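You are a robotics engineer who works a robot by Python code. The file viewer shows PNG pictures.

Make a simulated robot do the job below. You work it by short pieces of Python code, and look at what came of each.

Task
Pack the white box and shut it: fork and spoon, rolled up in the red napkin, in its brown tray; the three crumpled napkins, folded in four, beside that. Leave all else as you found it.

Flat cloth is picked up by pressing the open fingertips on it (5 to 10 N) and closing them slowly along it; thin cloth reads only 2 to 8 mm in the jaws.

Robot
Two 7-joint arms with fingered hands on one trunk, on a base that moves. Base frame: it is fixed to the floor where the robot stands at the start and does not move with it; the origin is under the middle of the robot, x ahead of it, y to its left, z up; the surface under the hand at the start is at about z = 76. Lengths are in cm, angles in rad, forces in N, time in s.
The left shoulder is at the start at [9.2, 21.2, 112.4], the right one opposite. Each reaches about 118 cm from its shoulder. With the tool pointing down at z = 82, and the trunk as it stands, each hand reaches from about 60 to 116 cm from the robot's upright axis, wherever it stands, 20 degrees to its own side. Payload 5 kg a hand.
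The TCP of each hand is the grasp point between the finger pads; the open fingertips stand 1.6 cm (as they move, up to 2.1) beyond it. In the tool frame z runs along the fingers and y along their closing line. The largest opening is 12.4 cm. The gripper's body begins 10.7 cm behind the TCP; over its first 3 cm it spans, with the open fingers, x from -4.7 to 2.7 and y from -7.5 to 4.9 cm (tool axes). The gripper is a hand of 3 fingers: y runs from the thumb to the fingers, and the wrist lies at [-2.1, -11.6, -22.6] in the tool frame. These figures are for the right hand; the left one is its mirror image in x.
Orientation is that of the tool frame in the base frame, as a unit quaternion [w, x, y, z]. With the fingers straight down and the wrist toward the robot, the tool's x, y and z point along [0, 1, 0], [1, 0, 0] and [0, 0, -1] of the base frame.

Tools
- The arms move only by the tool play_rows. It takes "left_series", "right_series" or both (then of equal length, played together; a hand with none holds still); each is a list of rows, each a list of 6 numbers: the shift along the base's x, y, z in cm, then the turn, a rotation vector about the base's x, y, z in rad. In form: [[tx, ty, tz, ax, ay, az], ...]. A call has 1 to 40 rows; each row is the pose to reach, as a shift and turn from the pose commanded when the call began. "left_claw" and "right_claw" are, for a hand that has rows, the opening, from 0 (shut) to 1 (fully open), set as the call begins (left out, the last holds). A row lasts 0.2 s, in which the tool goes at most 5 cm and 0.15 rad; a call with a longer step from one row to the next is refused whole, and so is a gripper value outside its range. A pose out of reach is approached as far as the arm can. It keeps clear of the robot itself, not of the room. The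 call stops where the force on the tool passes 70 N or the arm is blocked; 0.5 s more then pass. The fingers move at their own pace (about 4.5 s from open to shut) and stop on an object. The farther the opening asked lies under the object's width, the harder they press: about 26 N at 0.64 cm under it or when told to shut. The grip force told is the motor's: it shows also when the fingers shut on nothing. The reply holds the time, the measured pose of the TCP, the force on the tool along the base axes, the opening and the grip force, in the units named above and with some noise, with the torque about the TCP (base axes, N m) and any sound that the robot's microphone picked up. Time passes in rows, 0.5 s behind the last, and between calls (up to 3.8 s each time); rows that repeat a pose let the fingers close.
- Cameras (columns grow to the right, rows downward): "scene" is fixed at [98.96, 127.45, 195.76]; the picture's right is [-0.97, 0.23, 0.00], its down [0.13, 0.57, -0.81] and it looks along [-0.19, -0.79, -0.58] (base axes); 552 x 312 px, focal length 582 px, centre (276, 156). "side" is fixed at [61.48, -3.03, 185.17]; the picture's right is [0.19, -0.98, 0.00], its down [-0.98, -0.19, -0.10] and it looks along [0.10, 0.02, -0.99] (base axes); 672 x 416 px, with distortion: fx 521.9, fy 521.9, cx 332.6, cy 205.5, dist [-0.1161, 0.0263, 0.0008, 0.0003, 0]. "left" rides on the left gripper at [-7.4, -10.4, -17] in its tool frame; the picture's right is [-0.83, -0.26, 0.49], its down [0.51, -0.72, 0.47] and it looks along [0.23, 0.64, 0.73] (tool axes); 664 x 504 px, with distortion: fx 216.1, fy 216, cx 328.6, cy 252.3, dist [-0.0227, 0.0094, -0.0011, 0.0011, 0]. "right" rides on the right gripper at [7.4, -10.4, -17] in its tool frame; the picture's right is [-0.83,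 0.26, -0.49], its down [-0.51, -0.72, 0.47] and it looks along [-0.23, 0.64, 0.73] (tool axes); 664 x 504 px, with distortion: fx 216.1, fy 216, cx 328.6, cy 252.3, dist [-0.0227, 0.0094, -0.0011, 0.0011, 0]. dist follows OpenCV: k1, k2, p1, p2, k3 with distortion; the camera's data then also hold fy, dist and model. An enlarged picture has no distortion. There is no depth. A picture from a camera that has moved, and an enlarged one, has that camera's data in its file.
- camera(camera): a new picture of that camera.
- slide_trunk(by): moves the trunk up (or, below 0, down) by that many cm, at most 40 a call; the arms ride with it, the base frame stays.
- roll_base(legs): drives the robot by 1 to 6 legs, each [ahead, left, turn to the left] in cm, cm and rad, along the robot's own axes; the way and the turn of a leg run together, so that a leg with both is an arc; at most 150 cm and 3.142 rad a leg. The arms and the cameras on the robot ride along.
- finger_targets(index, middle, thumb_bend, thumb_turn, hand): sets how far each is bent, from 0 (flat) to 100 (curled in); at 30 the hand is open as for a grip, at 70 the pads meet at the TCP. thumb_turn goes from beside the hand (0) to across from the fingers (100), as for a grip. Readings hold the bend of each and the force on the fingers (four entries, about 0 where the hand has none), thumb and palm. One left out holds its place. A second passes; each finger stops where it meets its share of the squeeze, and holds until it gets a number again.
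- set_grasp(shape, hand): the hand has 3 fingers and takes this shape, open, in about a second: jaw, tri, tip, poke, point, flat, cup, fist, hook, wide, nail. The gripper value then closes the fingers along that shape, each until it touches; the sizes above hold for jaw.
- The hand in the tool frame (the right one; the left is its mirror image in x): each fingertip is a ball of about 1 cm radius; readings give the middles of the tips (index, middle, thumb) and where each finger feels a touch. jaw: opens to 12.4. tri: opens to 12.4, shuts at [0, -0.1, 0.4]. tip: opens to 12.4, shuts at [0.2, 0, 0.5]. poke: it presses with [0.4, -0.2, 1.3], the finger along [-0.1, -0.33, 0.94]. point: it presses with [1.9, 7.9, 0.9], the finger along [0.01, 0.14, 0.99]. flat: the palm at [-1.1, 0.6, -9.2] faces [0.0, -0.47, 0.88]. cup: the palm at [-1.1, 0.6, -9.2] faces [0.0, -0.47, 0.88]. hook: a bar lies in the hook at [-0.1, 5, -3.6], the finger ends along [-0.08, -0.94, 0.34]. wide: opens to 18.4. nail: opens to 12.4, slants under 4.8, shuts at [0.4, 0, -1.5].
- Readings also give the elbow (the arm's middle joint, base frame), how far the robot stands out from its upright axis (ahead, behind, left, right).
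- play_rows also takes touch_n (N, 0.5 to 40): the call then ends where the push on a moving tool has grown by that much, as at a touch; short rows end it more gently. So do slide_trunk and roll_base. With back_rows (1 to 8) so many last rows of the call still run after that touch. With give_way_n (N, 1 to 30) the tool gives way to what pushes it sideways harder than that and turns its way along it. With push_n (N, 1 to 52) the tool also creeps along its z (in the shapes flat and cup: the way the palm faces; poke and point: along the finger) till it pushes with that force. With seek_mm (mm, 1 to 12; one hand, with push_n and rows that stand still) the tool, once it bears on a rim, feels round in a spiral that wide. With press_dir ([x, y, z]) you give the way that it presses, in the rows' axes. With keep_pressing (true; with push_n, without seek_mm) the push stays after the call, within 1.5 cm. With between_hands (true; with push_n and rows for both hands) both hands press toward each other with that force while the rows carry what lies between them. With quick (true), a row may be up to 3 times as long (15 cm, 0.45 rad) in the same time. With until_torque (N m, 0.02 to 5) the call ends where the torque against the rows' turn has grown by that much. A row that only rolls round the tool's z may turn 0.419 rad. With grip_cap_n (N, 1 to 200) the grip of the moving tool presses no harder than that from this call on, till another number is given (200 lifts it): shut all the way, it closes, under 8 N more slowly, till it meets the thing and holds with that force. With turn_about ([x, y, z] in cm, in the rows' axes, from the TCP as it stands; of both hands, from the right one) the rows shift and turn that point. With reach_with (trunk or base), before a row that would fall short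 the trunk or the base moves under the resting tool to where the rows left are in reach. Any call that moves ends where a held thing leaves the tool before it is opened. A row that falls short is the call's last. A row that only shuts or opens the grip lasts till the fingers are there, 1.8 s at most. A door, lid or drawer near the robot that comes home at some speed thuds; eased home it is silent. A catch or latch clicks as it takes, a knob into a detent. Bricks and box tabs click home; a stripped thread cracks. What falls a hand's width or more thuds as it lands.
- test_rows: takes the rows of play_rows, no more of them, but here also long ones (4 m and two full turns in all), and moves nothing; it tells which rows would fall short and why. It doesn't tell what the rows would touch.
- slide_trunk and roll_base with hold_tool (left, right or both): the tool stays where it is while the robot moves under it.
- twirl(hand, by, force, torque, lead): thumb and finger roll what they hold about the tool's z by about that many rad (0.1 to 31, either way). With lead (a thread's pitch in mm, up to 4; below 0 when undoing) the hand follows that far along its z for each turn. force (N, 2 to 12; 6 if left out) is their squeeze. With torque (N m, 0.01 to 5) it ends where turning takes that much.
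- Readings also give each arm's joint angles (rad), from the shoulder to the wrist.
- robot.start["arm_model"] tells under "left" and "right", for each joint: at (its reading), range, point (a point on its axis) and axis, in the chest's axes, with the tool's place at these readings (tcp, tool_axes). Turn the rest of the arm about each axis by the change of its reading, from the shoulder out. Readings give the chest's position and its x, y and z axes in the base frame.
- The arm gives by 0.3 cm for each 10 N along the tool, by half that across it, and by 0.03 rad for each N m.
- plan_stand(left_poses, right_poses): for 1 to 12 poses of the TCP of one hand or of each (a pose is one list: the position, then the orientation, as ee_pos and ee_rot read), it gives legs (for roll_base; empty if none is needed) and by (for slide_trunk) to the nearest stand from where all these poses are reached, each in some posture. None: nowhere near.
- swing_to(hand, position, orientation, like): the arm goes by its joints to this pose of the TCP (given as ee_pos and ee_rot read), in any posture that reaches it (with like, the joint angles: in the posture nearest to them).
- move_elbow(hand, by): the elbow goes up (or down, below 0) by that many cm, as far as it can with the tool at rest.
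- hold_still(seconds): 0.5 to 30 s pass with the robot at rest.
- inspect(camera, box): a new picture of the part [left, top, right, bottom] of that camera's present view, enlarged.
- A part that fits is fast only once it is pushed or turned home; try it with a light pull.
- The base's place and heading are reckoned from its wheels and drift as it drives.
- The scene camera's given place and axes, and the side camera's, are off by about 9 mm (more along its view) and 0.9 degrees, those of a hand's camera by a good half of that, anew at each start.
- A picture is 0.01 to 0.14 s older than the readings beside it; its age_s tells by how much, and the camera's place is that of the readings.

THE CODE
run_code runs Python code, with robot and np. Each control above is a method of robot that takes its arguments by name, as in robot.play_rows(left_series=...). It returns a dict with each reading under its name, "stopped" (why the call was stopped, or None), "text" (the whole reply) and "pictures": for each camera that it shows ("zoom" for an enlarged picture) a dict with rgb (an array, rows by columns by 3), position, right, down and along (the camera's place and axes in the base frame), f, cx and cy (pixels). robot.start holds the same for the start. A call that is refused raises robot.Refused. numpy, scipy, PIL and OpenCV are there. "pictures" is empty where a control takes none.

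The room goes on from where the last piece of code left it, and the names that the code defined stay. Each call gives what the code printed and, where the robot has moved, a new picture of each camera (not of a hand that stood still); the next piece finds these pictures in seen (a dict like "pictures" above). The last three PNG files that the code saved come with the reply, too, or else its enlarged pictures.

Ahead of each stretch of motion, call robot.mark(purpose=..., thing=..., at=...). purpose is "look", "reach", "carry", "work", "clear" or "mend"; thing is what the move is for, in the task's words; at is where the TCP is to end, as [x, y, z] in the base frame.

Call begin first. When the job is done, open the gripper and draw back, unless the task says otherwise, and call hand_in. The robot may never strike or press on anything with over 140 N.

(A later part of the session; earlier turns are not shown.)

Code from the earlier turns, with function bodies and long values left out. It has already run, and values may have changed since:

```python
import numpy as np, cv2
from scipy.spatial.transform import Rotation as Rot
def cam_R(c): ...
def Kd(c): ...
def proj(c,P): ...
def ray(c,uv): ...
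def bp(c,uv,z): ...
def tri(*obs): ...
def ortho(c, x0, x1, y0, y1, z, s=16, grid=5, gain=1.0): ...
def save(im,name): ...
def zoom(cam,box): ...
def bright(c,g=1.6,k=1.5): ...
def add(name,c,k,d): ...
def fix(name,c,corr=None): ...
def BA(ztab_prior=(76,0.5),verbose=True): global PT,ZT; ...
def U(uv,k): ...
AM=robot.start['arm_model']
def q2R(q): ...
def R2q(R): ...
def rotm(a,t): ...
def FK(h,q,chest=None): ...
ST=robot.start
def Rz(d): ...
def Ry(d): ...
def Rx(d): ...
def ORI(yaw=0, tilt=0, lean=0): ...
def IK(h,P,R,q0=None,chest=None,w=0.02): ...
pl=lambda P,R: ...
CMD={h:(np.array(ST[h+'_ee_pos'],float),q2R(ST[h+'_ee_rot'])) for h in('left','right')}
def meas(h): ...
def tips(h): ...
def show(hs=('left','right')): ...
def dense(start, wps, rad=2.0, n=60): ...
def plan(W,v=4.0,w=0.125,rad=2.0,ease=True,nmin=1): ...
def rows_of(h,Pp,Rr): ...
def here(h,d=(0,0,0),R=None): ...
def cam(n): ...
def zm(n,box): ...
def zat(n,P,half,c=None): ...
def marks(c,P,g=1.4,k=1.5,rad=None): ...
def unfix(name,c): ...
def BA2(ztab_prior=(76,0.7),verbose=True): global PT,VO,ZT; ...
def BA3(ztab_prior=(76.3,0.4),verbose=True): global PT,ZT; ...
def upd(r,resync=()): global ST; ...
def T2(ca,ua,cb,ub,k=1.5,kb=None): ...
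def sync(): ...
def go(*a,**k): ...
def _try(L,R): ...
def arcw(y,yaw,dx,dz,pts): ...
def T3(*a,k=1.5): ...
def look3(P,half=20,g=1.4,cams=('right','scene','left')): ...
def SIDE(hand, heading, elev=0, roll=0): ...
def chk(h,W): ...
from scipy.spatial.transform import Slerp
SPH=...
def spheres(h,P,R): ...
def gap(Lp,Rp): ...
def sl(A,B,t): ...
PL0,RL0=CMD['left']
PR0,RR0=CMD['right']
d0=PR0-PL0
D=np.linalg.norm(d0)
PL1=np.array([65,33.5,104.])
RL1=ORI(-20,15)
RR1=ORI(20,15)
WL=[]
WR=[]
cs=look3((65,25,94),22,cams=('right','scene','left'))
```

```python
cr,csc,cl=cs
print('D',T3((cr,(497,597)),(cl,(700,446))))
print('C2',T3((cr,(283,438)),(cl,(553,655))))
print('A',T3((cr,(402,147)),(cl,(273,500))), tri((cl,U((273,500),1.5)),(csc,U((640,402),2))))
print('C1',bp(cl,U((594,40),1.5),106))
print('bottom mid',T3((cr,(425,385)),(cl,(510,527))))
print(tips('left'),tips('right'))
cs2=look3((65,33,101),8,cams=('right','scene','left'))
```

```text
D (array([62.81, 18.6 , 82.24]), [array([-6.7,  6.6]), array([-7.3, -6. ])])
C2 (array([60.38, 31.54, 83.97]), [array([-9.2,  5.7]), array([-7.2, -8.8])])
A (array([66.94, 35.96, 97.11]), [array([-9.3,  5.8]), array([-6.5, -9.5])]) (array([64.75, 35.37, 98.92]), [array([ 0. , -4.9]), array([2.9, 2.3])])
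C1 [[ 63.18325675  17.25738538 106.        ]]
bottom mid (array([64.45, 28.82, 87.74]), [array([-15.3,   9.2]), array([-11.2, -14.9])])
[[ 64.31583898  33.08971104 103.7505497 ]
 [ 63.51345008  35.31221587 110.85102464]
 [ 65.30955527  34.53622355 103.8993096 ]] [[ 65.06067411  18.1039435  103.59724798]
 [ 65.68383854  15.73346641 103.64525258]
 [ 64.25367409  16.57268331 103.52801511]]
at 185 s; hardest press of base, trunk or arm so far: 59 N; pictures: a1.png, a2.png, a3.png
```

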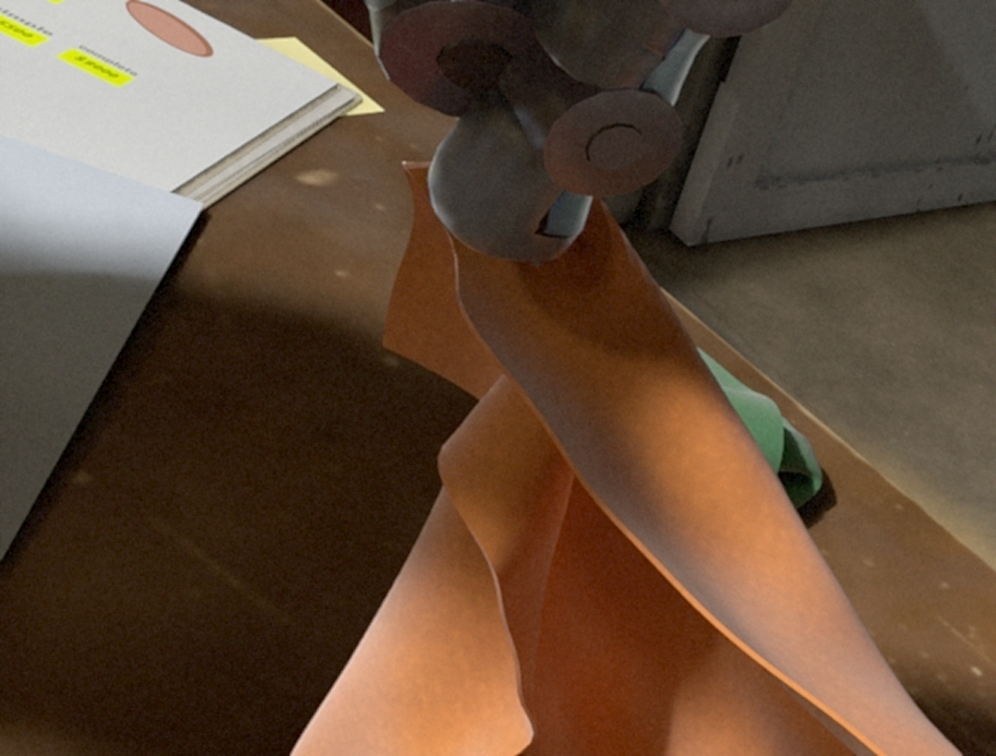

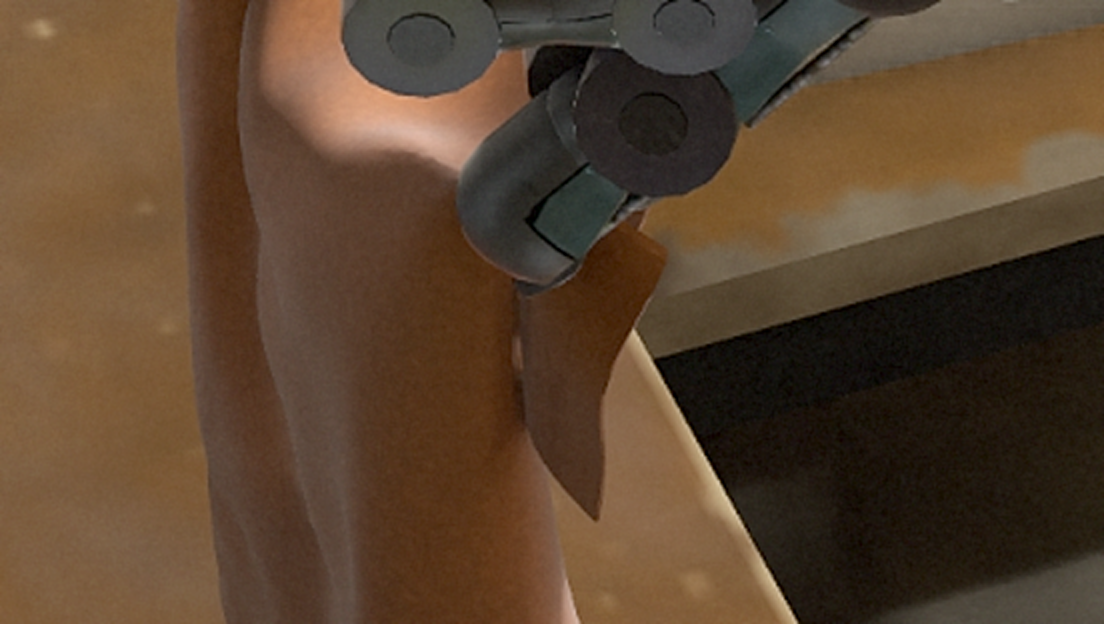

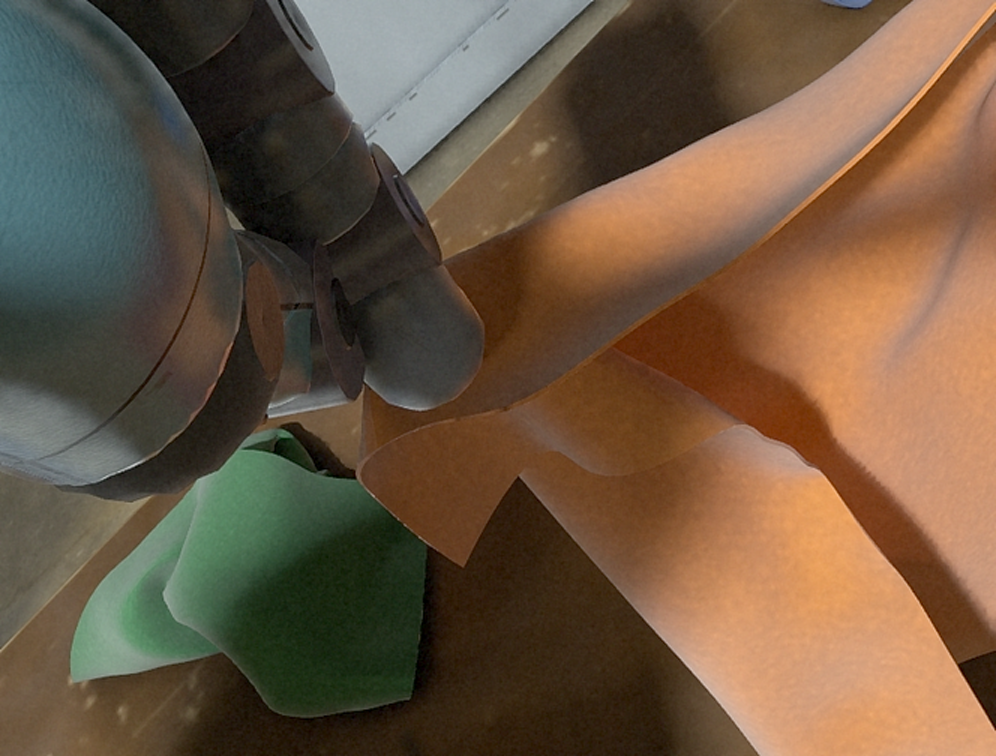

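```python
robot.mark(purpose='reach',thing='orange napkin corner',at=[60,40,98])
r=robot.set_grasp(shape='jaw',hand='left');upd(r)
WL=[((62,38.5,105),ORI(-28,30)),((59,42,99),SIDE('left',-45,-12,0))]
WR=[((68,17,108),ORI(24,12)),((71,20,112),ORI(30,10))]
print(gap(WL[0],WR[0]),gap(WL[1],WR[1]))
R_a,R_b=WL[0][1],WL[1][1]
chk('left',[(np.array(WL[0][0])*(1-t)+t*np.array(WL[1][0]),sl(R_a,R_b,t)) for t in np.linspace(0,1,5)])
r=go(L=WL,R=WR,v=2.5,w=0.13,rad=3,test=True)
cs=look3((65,20,92),22,cams=('right','scene','left'))
```

```text
(np.float64(16.5), 3, 3) (np.float64(24.9), 7, 7)
left [ 62.   38.5 105. ] [ 2.12  1.52 -1.88  2.36  0.55 -0.43  0.98] 0.0 [[13.0, 81.0, 126.0], [44.0, 50.0, 119.0]]
left [ 61.2  39.4 103.5] [ 2.06  1.57 -1.95  2.36 -0.   -0.36  1.8 ] 0.0 [[10.0, 81.0, 125.0], [42.0, 52.0, 114.0]]
left [ 60.5  40.2 102. ] [ 2.02  1.59 -2.05  2.36 -0.5  -0.47  2.58] 0.0 [[9.0, 81.0, 124.0], [40.0, 53.0, 109.0]]
left [ 59.8  41.1 100.5] [ 2.44  1.6  -2.57  2.38 -0.62 -0.63  3.  ] 0.98 [[8.0, 81.0, 124.0], [37.0, 52.0, 106.0]]
left [59. 42. 99.] [ 2.5   1.74 -2.57  2.44 -0.32 -0.61  3.  ] 5.55 [[2.0, 80.0, 120.0], [34.0, 52.0, 108.0]]
16 rows: every row is in reach
left fingertips at the last pose, as now bent (base frame): [[64.4, 46.5, 99.8], [64.1, 46.9, 97.3], [54.0, 36.7, 98.9]]
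right fingertips at the last pose, as now bent (base frame): [[70.9, 21.1, 111.6], [72.0, 18.9, 111.6], [70.4, 19.6, 111.6]]
at 188 s; hardest press of base, trunk or arm so far: 59 N; pictures: scene, left, side, a1.png, a2.png, a3.png
```

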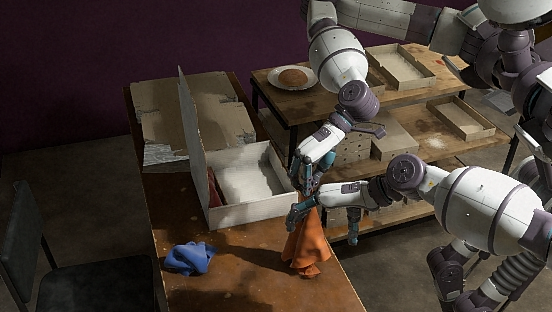

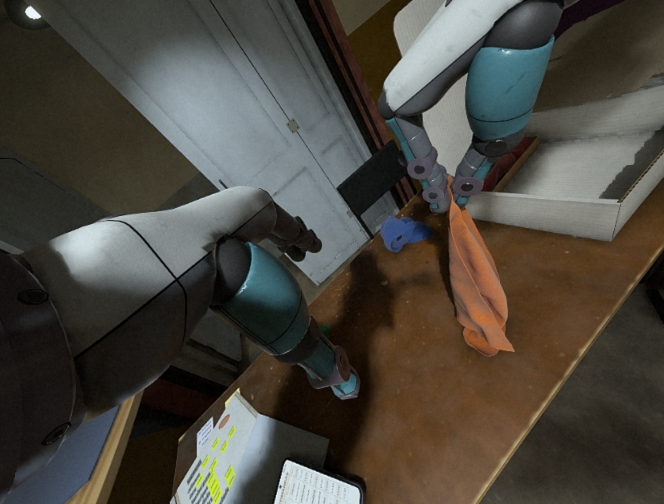

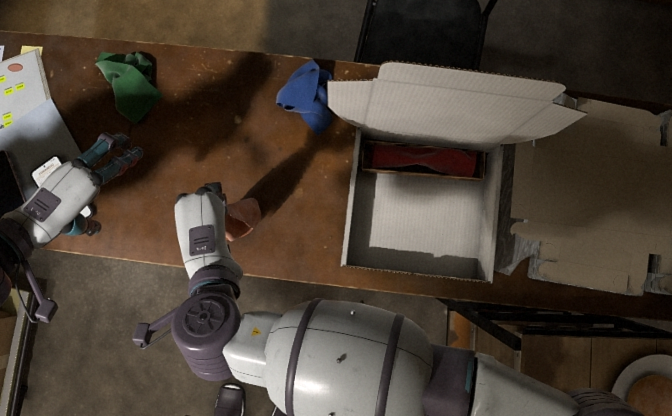

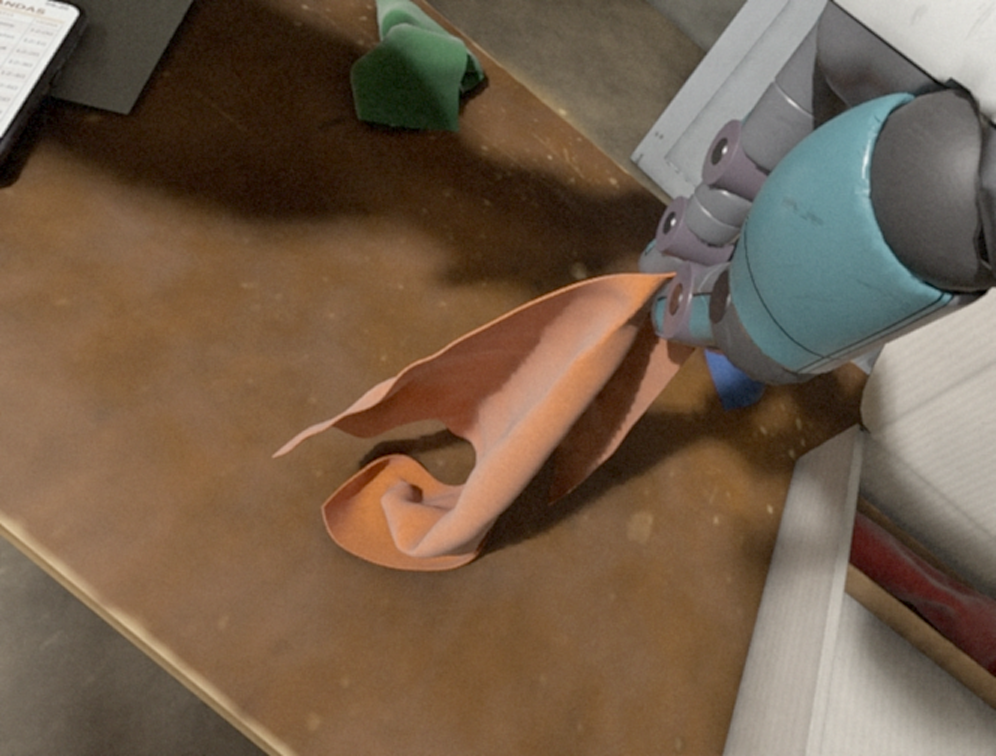

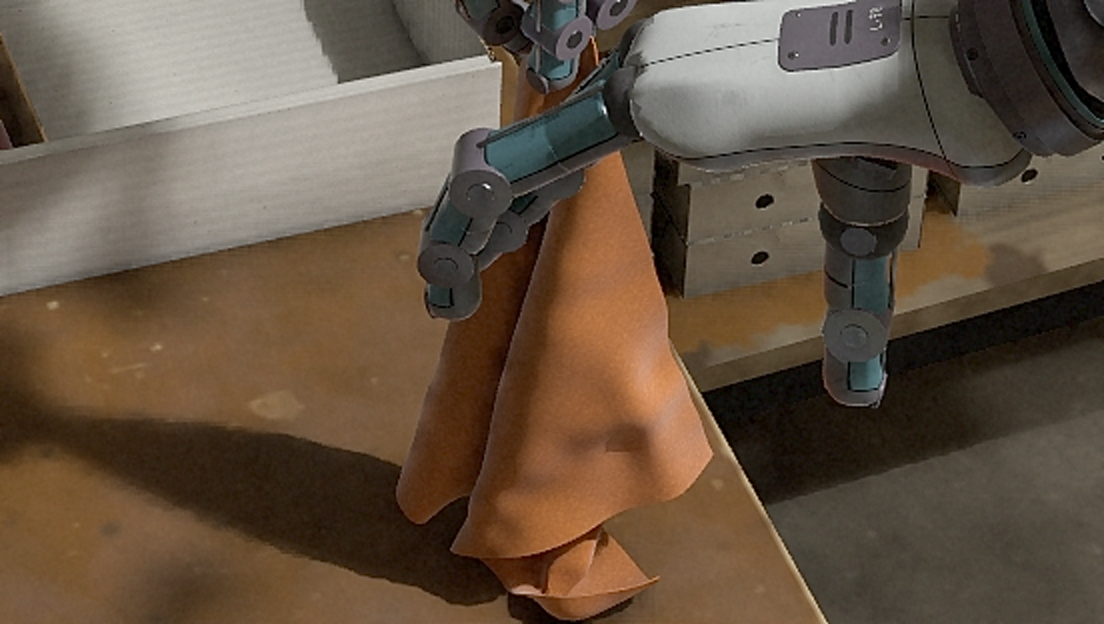

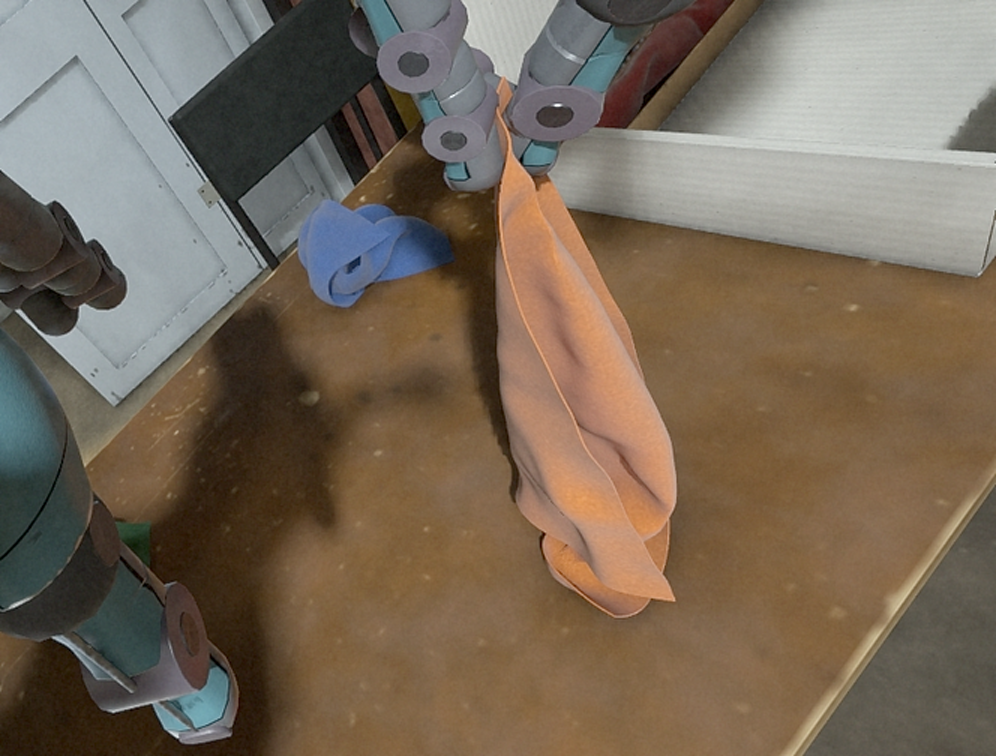

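```python
cr,csc,cl=cs
print('A',tri((cr,U((273,457),1.5)),(cl,U((675,601),1.5)),(csc,U((712,455),2))))
print('A r-sc',tri((cr,U((273,457),1.5)),(csc,U((712,455),2))),'l-sc',tri((cl,U((675,601),1.5)),(csc,U((712,455),2))))
print('edge up',tri((cr,U((392,380),1.5)),(csc,U((667,340),2))))
print('edge low',tri((cr,U((360,437),1.5)),(csc,U((655,502),2))))
print('fold',tri((cl,U((520,510),1.5)),(csc,U((450,550),2))))
print('mid fold',tri((cr,U((410,556),1.5)),(cl,U((676,505),1.5))))
print('bottom tip',tri((cr,U((322,508),1.5)),(csc,U((660,578),2))))
print('D',tri((cr,U((552,502),1.5)),(csc,U((415,522),2))))
print(ST['left_joint angles'],ST['right_joint angles'],ST['left_elbow'])
```

```text
A (array([58.21, 23.43, 86.65]), [array([ 5.1, 20.2]), array([-37.3,  -5. ]), array([11.8, -4. ])])
A r-sc (array([59.03, 24.32, 87.03]), [array([ 9.2, -2.7]), array([5.7, 1.9])]) l-sc (array([57.95, 21.21, 83.63]), [array([-2.2, -7.1]), array([4.1, 3. ])])
edge up (array([61.28, 22.94, 92.66]), [array([ 0.1, -0. ]), array([ 0.1, -0. ])])
edge low (array([61.89, 23.42, 84.62]), [array([-7.2,  1.9]), array([-5. , -2.5])])
fold (array([67.97, 19.71, 77.96]), [array([ -2.3, -14. ]), array([10.6, 10.1])])
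mid fold (array([60.45, 17.58, 83.28]), [array([-4.6,  5. ]), array([-5.6, -4. ])])
bottom tip (array([60.87, 22.58, 78.95]), [array([-3.2,  1.1]), array([-2.3, -1. ])])
D (array([69.86, 13.57, 76.18]), [array([-13.1,   3. ]), array([-11.1,  -9.5])])
[2.18, 1.257, -1.84, 2.309, 0.777, -0.836, 1.038] [2.183, 0.616, -1.827, 2.232, 0.653, -1.187, 1.539] [24.61, 77.39, 128.0]
at 188 s; hardest press of base, trunk or arm so far: 59 N; pictures: none, as the robot has not moved
```

```python
RLs=SIDE('left',-30,-25,0)
WL=[((63,36.5,102),sl(CMD['left'][1],RLs,.5)),((63,35,98.5),RLs)]
WR=[((69,17.5,109),ORI(20,15)),((78,21,112),ORI(20,15))]
print(gap(WL[0],WR[0]),gap(WL[1],WR[1]))
chk('left',WL+[((73,28,94),RLs)])
robot.mark(purpose='reach',thing='orange napkin corner',at=[73,28,94])
r=go(L=WL,R=WR,lc=4.6,v=1.6,w=0.1,rad=3,hold=2)
cs=look3((75,25,96),20,cams=('right','scene','left'))
```

```text
(np.float64(12.0), 0, 0) (np.float64(16.7), 0, 0)
left [ 63.   36.5 102. ] [ 1.54  1.41 -1.4   2.44  0.15 -0.91  2.06] 0.0 [[17.0, 80.0, 121.0], [42.0, 44.0, 114.0]]
left [63.  35.  98.5] [ 0.7   1.05 -0.71  2.46 -0.23 -1.33  2.62] 0.0 [[16.0, 73.0, 102.0], [39.0, 36.0, 106.0]]
left [73 28 94] [ 0.87  0.77 -0.83  2.19 -0.29 -1.3   2.52] 0.0 [[24.0, 64.0, 94.0], [49.0, 29.0, 102.0]]
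t 192.1 stopped None
left P [63.02, 34.97, 98.5] cmd [63.  35.  98.5] rerr [-0.002  0.001 -0.   ] F [-1.0, -0.7, 0.4] w 4.61 g 0.0 ff [0.0, 0.0, 0.0, 0.0, 0.1, 0.1] el [24.4, 76.4, 116.01]
right P [78.0, 21.01, 112.02] cmd [ 78.  21. 112.] rerr [-0.004 -0.007 -0.004] F [0.3, 0.1, -0.9] w 0.0 g 21.9 ff [0.0, 0.0, 0.0, 0.0, 0.1, 0.0] el [49.49, -28.59, 136.41]
  > left joints allow a turn about the tool's z of: [2.618, -1.396]
  > right joints allow a turn about the tool's z of: [2.094, -3.665]
  > hardest press of base, trunk or arm so far: 59 N
  > stops so far: 1
at 194 s; hardest press of base, trunk or arm so far: 59 N; pictures: scene, right, left, side, a1.png, a2.png, a3.png
```

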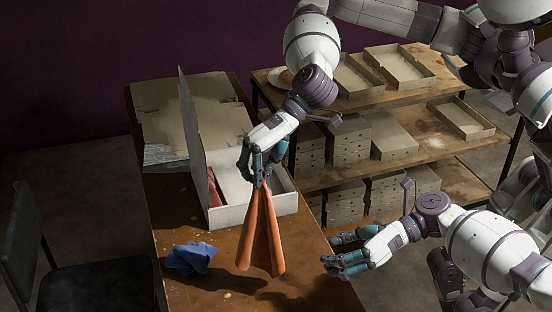

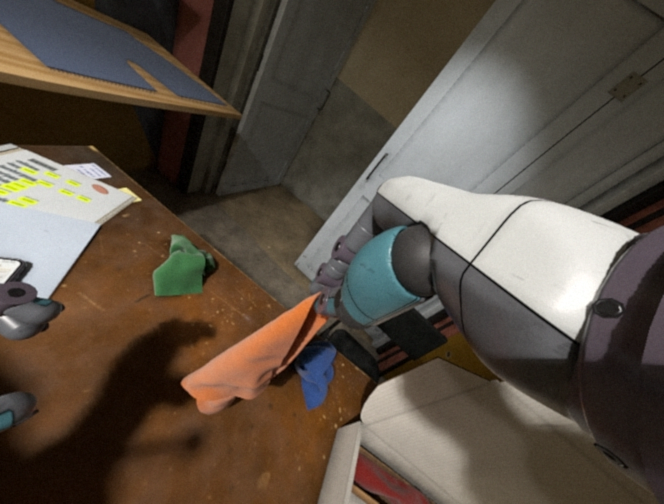

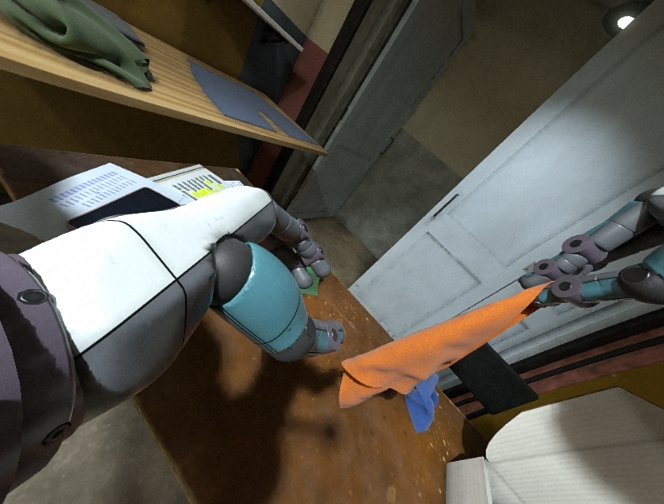

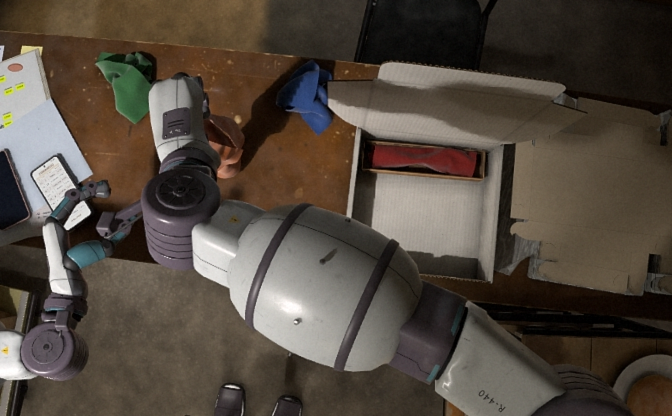

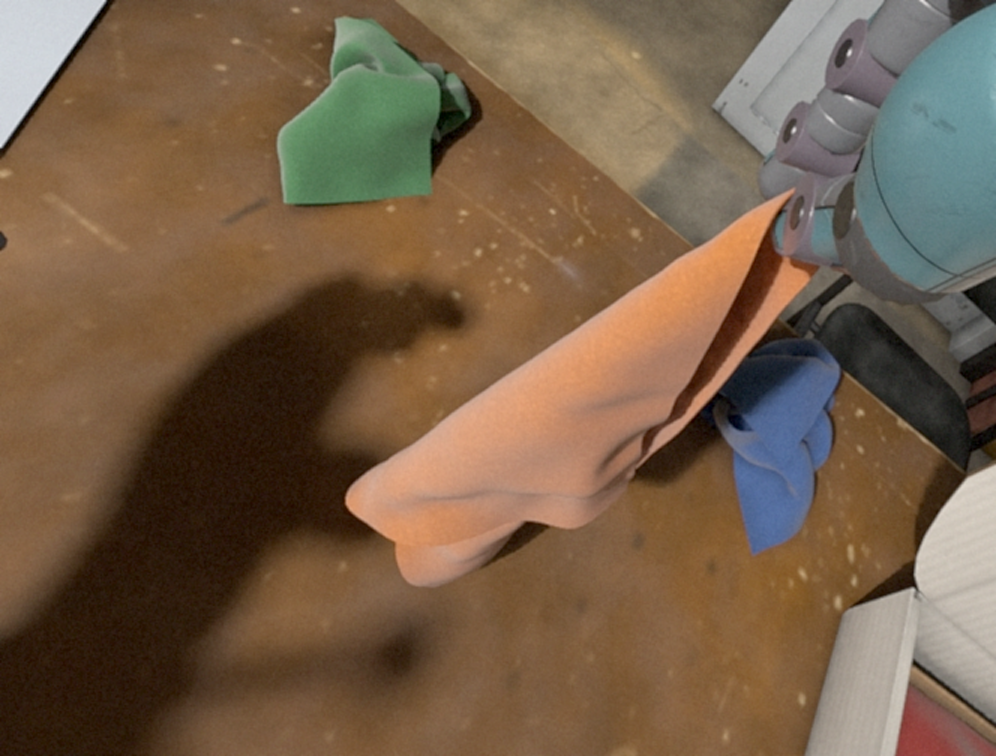

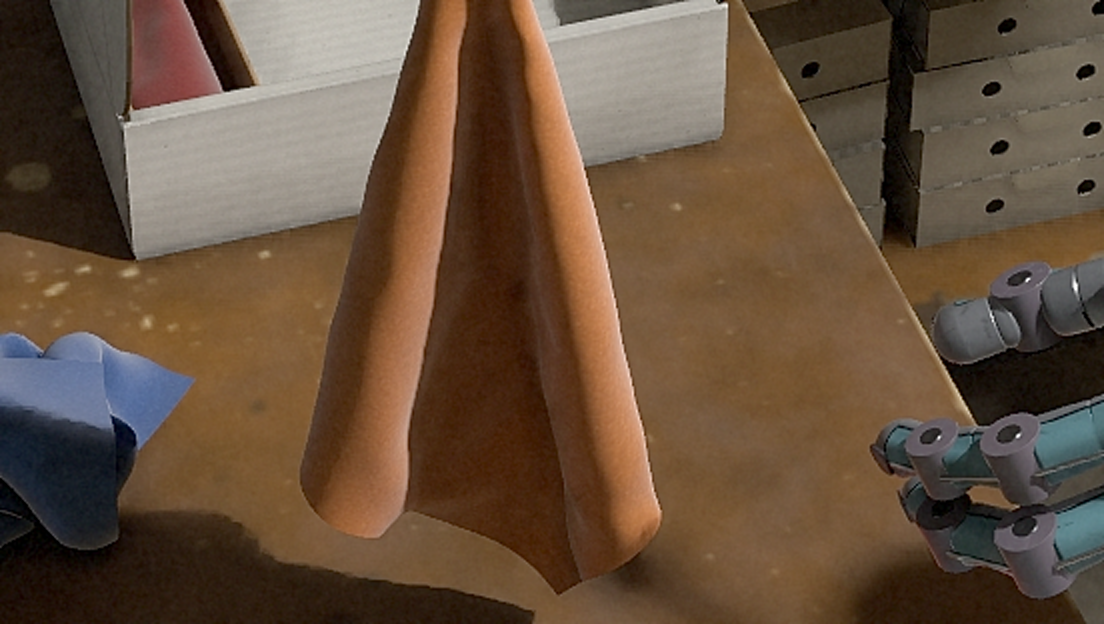

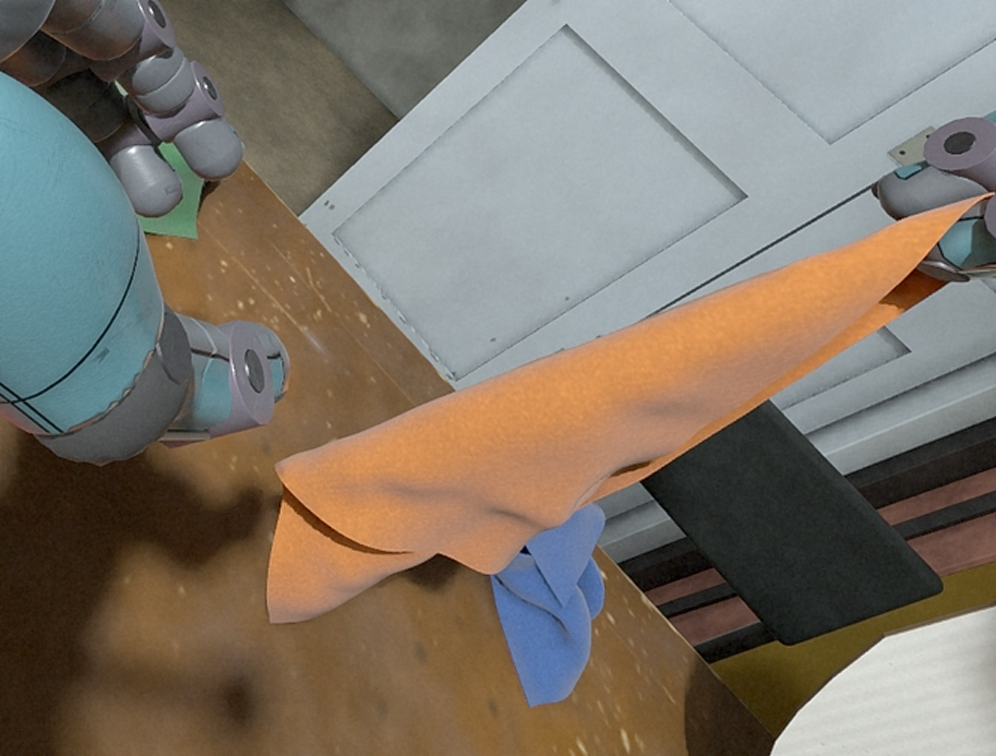

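```python
cs=look3((77,21,93),13,cams=('right','side','left'))
```

```text
at 194 s; hardest press of base, trunk or arm so far: 59 N; pictures: a1.png, a2.png, a3.png
```

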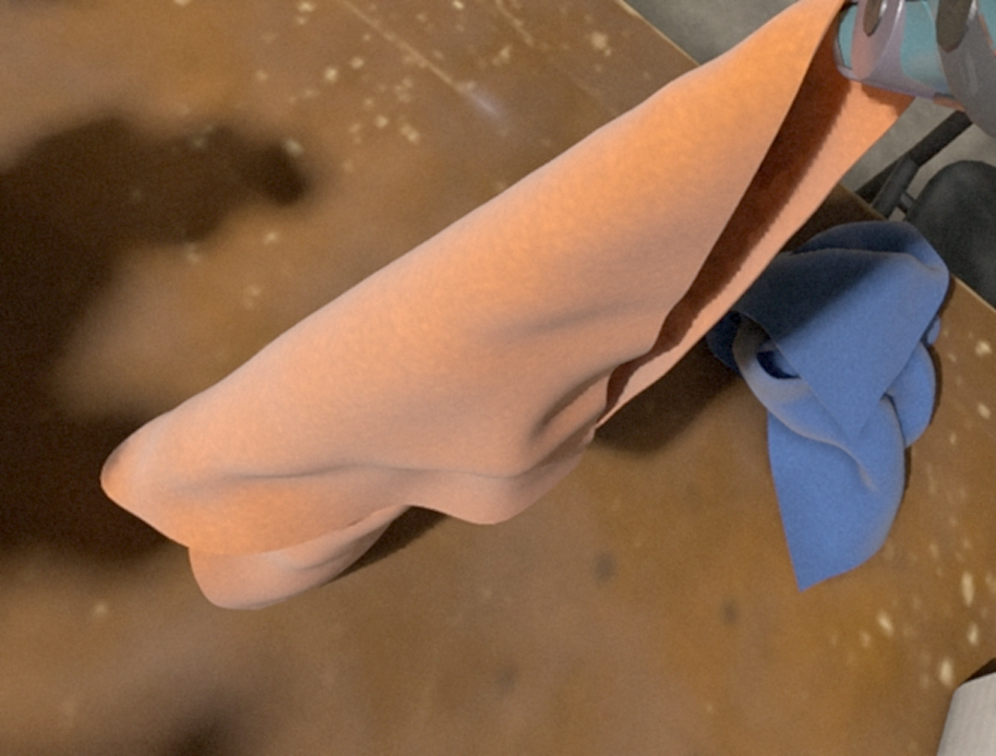

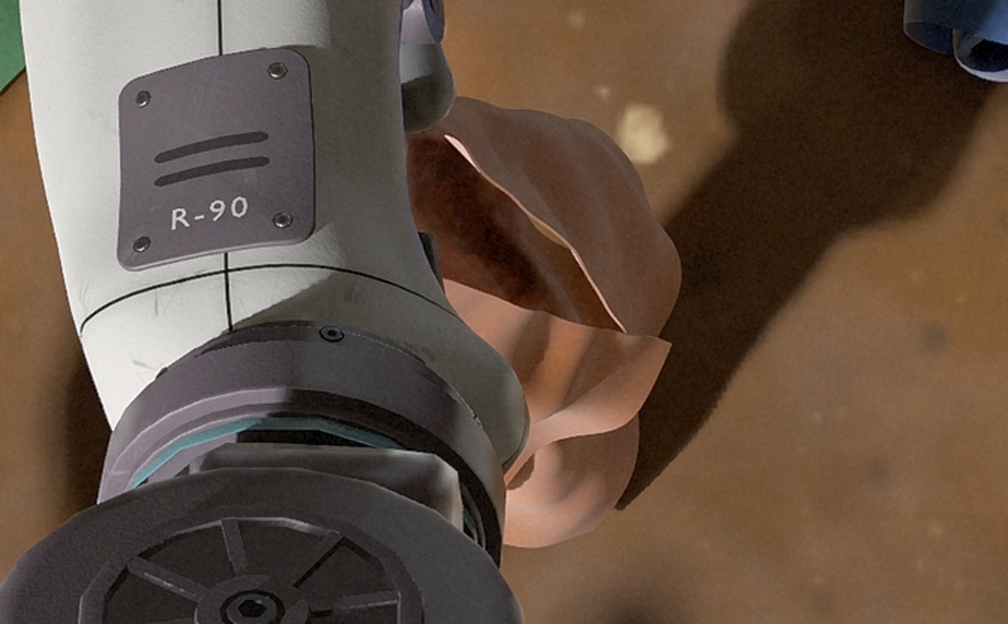

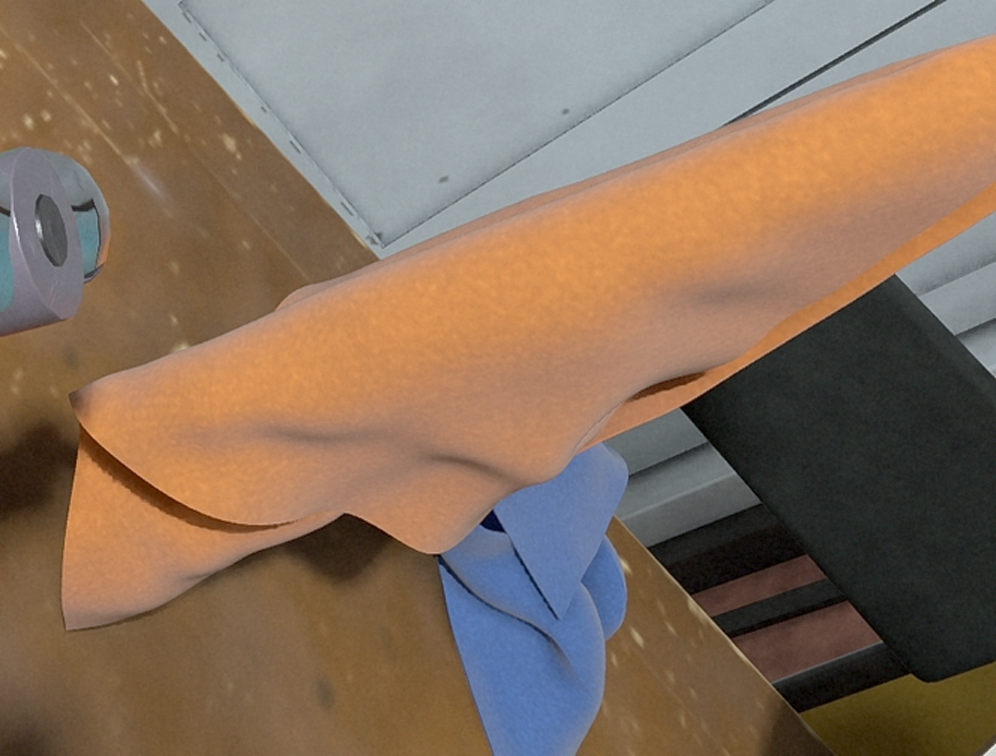

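```python
WR=[((77.5,21,112),ORI(-35,12)),((77,21,112),ORI(-90,10))]
chk('right',[((77.5,21,112),ORI(y,12)) for y in (20,-10,-40,-70,-90,-110)])
for hd in (-10,0,10,20):
    chk('left',[((72,24,94),SIDE('left',hd,-25))]); print(gap(((72,24,94),SIDE('left',hd,-25)),WR[1]))
r=go(R=WR,v=1.6,w=0.1,rad=1,test=True)
```

```text
right [ 77.5  21.  112. ] [ 2.28  0.48 -1.77  1.85  0.97 -1.05  1.27] 0.0 [[49.0, -28.0, 137.0], [63.0, 14.0, 132.0]]
right [ 77.5  21.  112. ] [ 2.32  0.31 -1.8   1.79  0.97 -1.47  1.73] 0.0 [[51.0, -21.0, 139.0], [61.0, 22.0, 132.0]]
right [ 77.5  21.  112. ] [ 2.33  0.14 -1.83  1.6   1.14 -1.8   2.08] 0.0 [[53.0, -12.0, 140.0], [64.0, 30.0, 132.0]]
right [ 77.5  21.  112. ] [ 2.34 -0.03 -1.91  1.3   1.43 -2.    2.39] 0.0 [[52.0, -4.0, 140.0], [70.0, 35.0, 132.0]]
right [ 77.5  21.  112. ] [ 2.42 -0.18 -2.13  1.06  1.8  -2.01  2.55] 0.0 [[50.0, 2.0, 142.0], [75.0, 37.0, 132.0]]
right [ 77.5  21.  112. ] [ 2.46 -0.37 -2.55  0.8   2.32 -2.01  2.61] 0.0 [[48.0, 10.0, 142.0], [81.0, 37.0, 132.0]]
left [72 24 94] [ 1.41  0.66 -1.48  2.12 -0.18 -1.92  3.  ] 0.0 [[40.0, 60.0, 104.0], [49.0, 16.0, 102.0]]
(np.float64(13.9), 4, 7)
left [72 24 94] [ 1.1   0.49 -1.11  2.04 -0.48 -2.01  2.73] 0.0 [[35.0, 53.0, 92.0], [51.0, 12.0, 102.0]]
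(np.float64(13.6), 4, 7)
left [72 24 94] [ 0.92  0.27 -0.86  1.95 -0.78 -2.01  2.53] 0.0 [[30.0, 43.0, 85.0], [53.0, 9.0, 102.0]]
(np.float64(13.3), 0, 3)
left [72 24 94] [ 0.85  0.09 -0.72  1.85 -1.02 -2.01  2.46] 0.0 [[28.0, 35.0, 83.0], [56.0, 6.0, 102.0]]
(np.float64(12.2), 0, 3)
21 rows: every row is in reach
right fingertips at the last pose, as now bent (base frame): [[78.0, 20.5, 111.6], [75.5, 20.8, 111.6], [76.9, 21.8, 111.5]]
at 194 s; hardest press of base, trunk or arm so far: 59 N; pictures: scene, side
```

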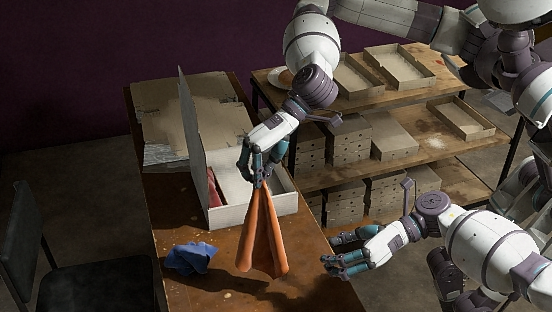

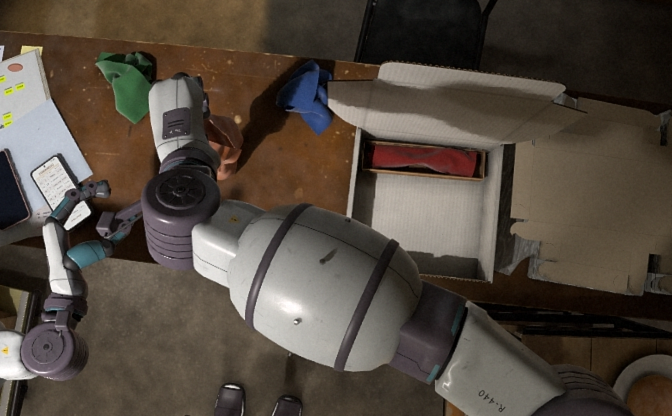

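```python
WR=[((77.3,20.5,112),ORI(-42,12)),((76.5,20,112),ORI(-105,10))]
robot.mark(purpose='work',thing='orange napkin',at=[76.5,20,112])
r=go(R=WR,v=1.6,w=0.11,rad=1,hold=2)
cs=look3((74,22,95),15,cams=('right','scene','left'))
```

```text
t 199.0 stopped None
right P [76.57, 20.02, 111.98] cmd [ 76.5  20.  112. ] rerr [-0.002 -0.004  0.003] F [0.4, 0.2, -0.3] w 0.0 g 21.9 ff [0.0, 0.0, 0.1, 0.0, 0.0, 0.0] el [49.68, 3.4, 143.08]
  > right joints allow a turn about the tool's z of: [0.349, -4.712]
  > hardest press of base, trunk or arm so far: 59 N
  > stops so far: 1
at 200 s; hardest press of base, trunk or arm so far: 59 N; pictures: scene, right, side, a1.png, a2.png, a3.png
```

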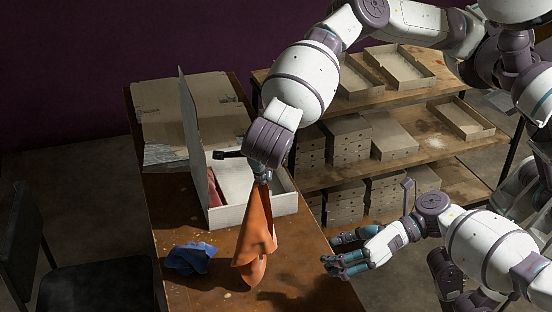

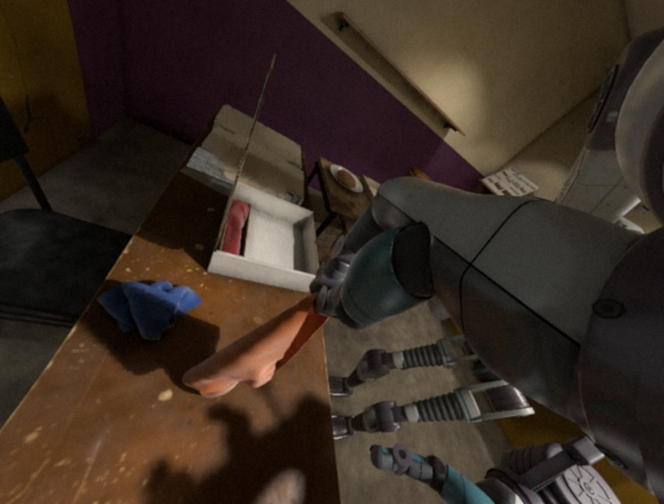

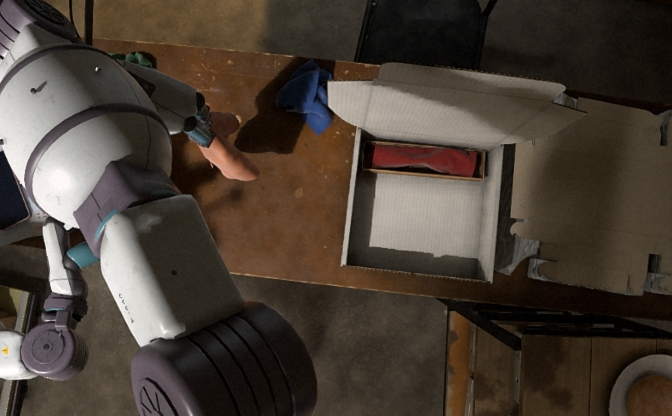

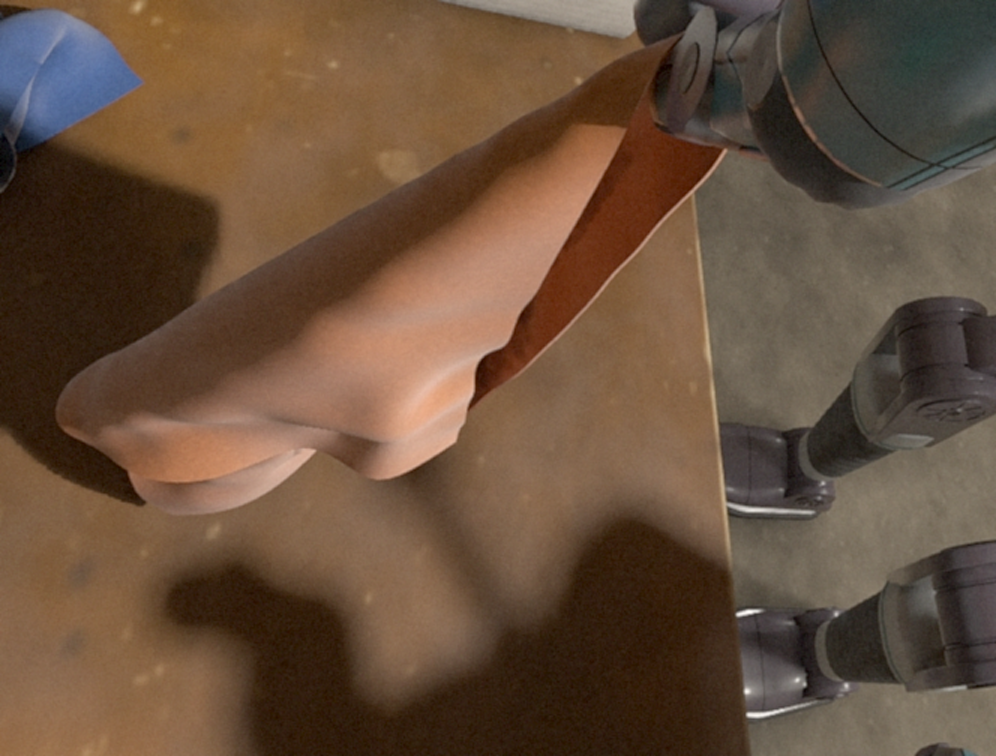

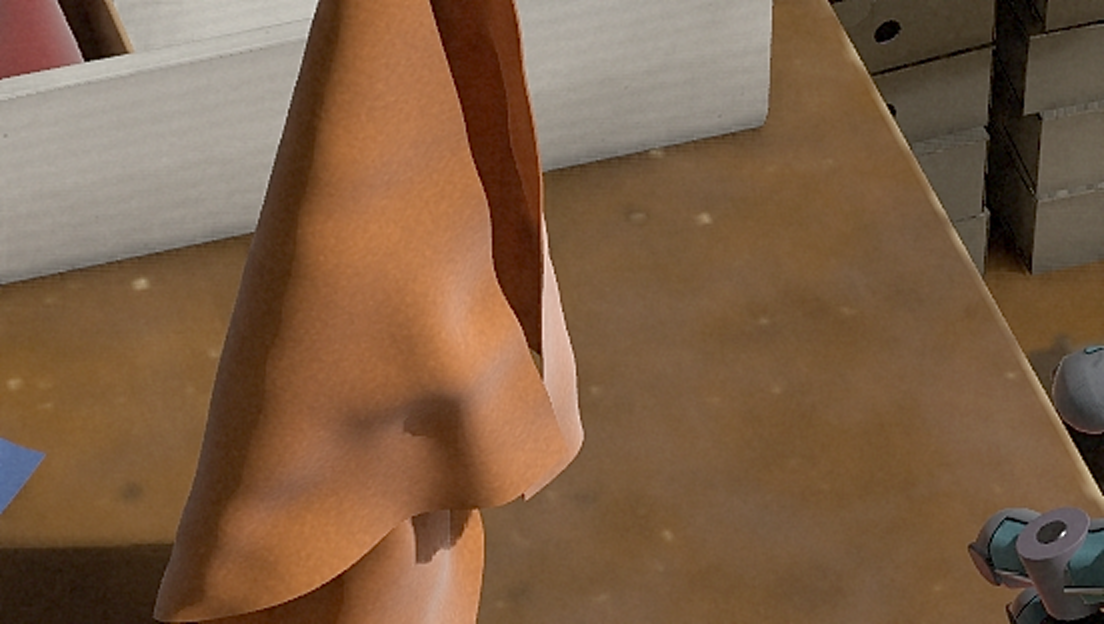

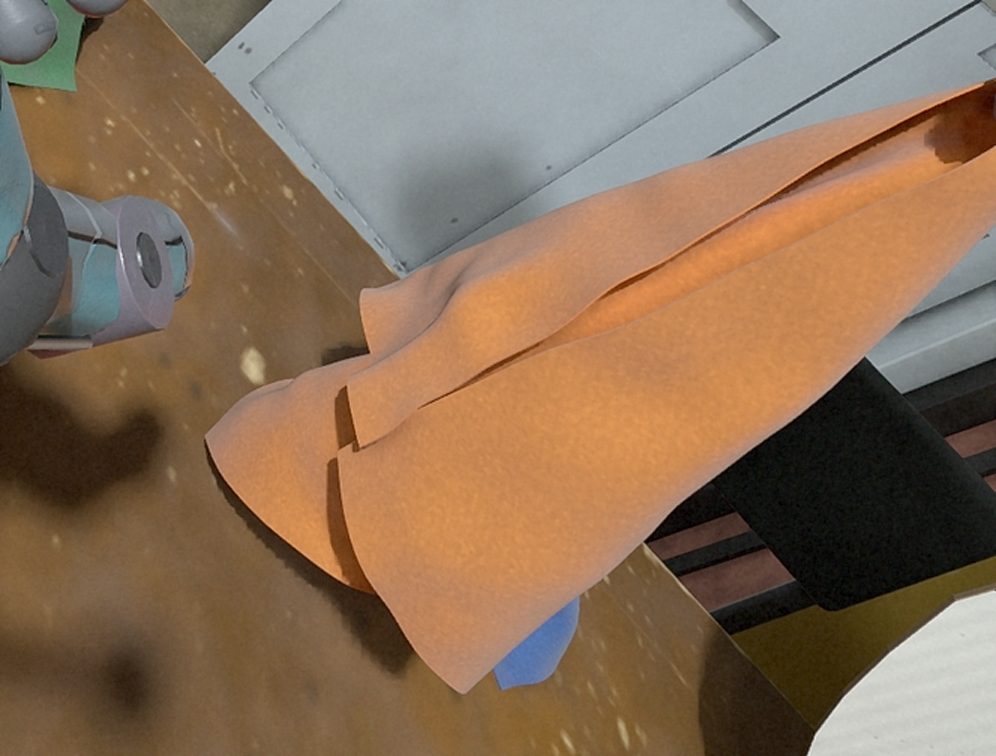

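```python
def curve3(ca,ua,cb,ub,ka=1.5,kb=1.5):
    ub=np.array(ub,float);s=np.r_[0,np.cumsum(np.linalg.norm(np.diff(ub,axis=0),axis=1))]
    t=np.linspace(0,s[-1],300);dense=np.c_[np.interp(t,s,ub[:,0]),np.interp(t,s,ub[:,1])]
    Db=ray(cb,U(dense,kb));ob=np.array(cb['position']);oa=np.array(ca['position'])
    out=[]
    for u in ua:
        da=ray(ca,U(u,ka))[0];n=np.cross(da,ob-oa);n/=np.linalg.norm(n)
        e=np.abs(Db@n)/np.linalg.norm(Db,axis=1);i=e.argmin()
        P,res=tri((ca,U(u,ka)),(cb,U(dense[i],kb)));out.append(P);print(u,P,dense[i].round(),np.round(np.linalg.norm(res[0]),1))
    return np.array(out)
cr,csc,cl=cs
Al=[(880,130),(760,205),(610,290),(540,345),(420,405),(360,450)]
As=[(430,0),(460,130),(490,220),(497,280),(530,340),(560,420),(572,455)]
Ar=[(665,50),(590,200),(530,300),(508,345),(478,365),(470,410),(457,442)]
print('A l-s');curve3(cl,Al,csc,As,kb=2)
print('A l-r');curve3(cl,Al,cr,Ar)
Dl=[(880,205),(760,268),(650,318),(540,350),(430,402),(337,452)]
Ds=[(518,0),(535,100),(543,200),(543,360),(540,440),(525,500)]
Dr=[(725,150),(680,210),(590,300),(520,370),(472,405)]
print('D l-s');curve3(cl,Dl,csc,Ds,kb=2)
print('D l-r');curve3(cl,Dl,cr,Dr)
print('A low');curve3(cl,[(360,450),(347,385),(370,352),(361,290)],csc,[(572,455),(520,498),(480,508),(410,515),(350,570),(250,610),(160,620)],kb=2)
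cs2=look3((72,21,94),7,cams=('side','scene','left'))
```

```text
A l-s
(880, 130) [ 77.39  22.   107.08] [430.   0.] 7.6
(760, 205) [ 76.84  21.8  103.69] [449.  83.] 0.2
(610, 290) [75.81 22.06 98.93] [490. 220.] 0.1
(540, 345) [75.4  21.77 96.06] [502. 290.] 0.1
(420, 405) [74.03 22.34 91.96] [555. 407.] 0.1
(360, 450) [73.38 22.09 89.49] [572. 455.] 4.3
A l-r
(880, 130) [ 77.19  21.9  107.3 ] [588. 204.] 0.2
(760, 205) [ 76.45  21.94 103.8 ] [551. 264.] 0.1
(610, 290) [75.45 22.19 99.1 ] [512. 337.] 0.1
(540, 345) [74.98 21.93 96.31] [490. 357.] 0.1
(420, 405) [73.92 22.39 92.04] [469. 413.] 0.1
(360, 450) [73.18 22.29 89.48] [462. 429.] 0.1
D l-s
(880, 205) [ 74.93  21.39 106.2 ] [518.   0.] 9.9
(760, 268) [ 74.55  21.29 103.2 ] [530.  73.] 0.3
(650, 318) [74.3  21.5  99.98] [540. 168.] 0.2
(540, 350) [74.33 22.04 96.58] [543. 276.] 0.2
(430, 402) [74.38 22.16 92.08] [541. 401.] 0.1
(337, 452) [74.59 21.84 87.61] [525. 500.] 6.4
D l-r
(880, 205) [ 74.52  21.36 106.51] [675. 215.] 0.1
(760, 268) [ 74.18  21.43 103.33] [626. 264.] 0.1
(650, 318) [ 73.96  21.63 100.15] [579. 311.] 0.1
(540, 350) [74.04 22.16 96.74] [525. 365.] 0.1
(430, 402) [73.98 22.28 92.39] [472. 405.] 0.6
(337, 452) [72.89 22.04 89.01] [472. 405.] 14.8
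A low
(360, 450) [74.93 21.63 87.92] [517. 499.] 0.0
(347, 385) [75.12 23.42 89.39] [520. 498.] 5.6
(370, 352) [76.02 23.87 90.16] [496. 504.] 0.0
(361, 290) [75.71 25.73 91.94] [520. 498.] 2.9
at 200 s; hardest press of base, trunk or arm so far: 59 N; pictures: a1.png, a2.png, a3.png
```

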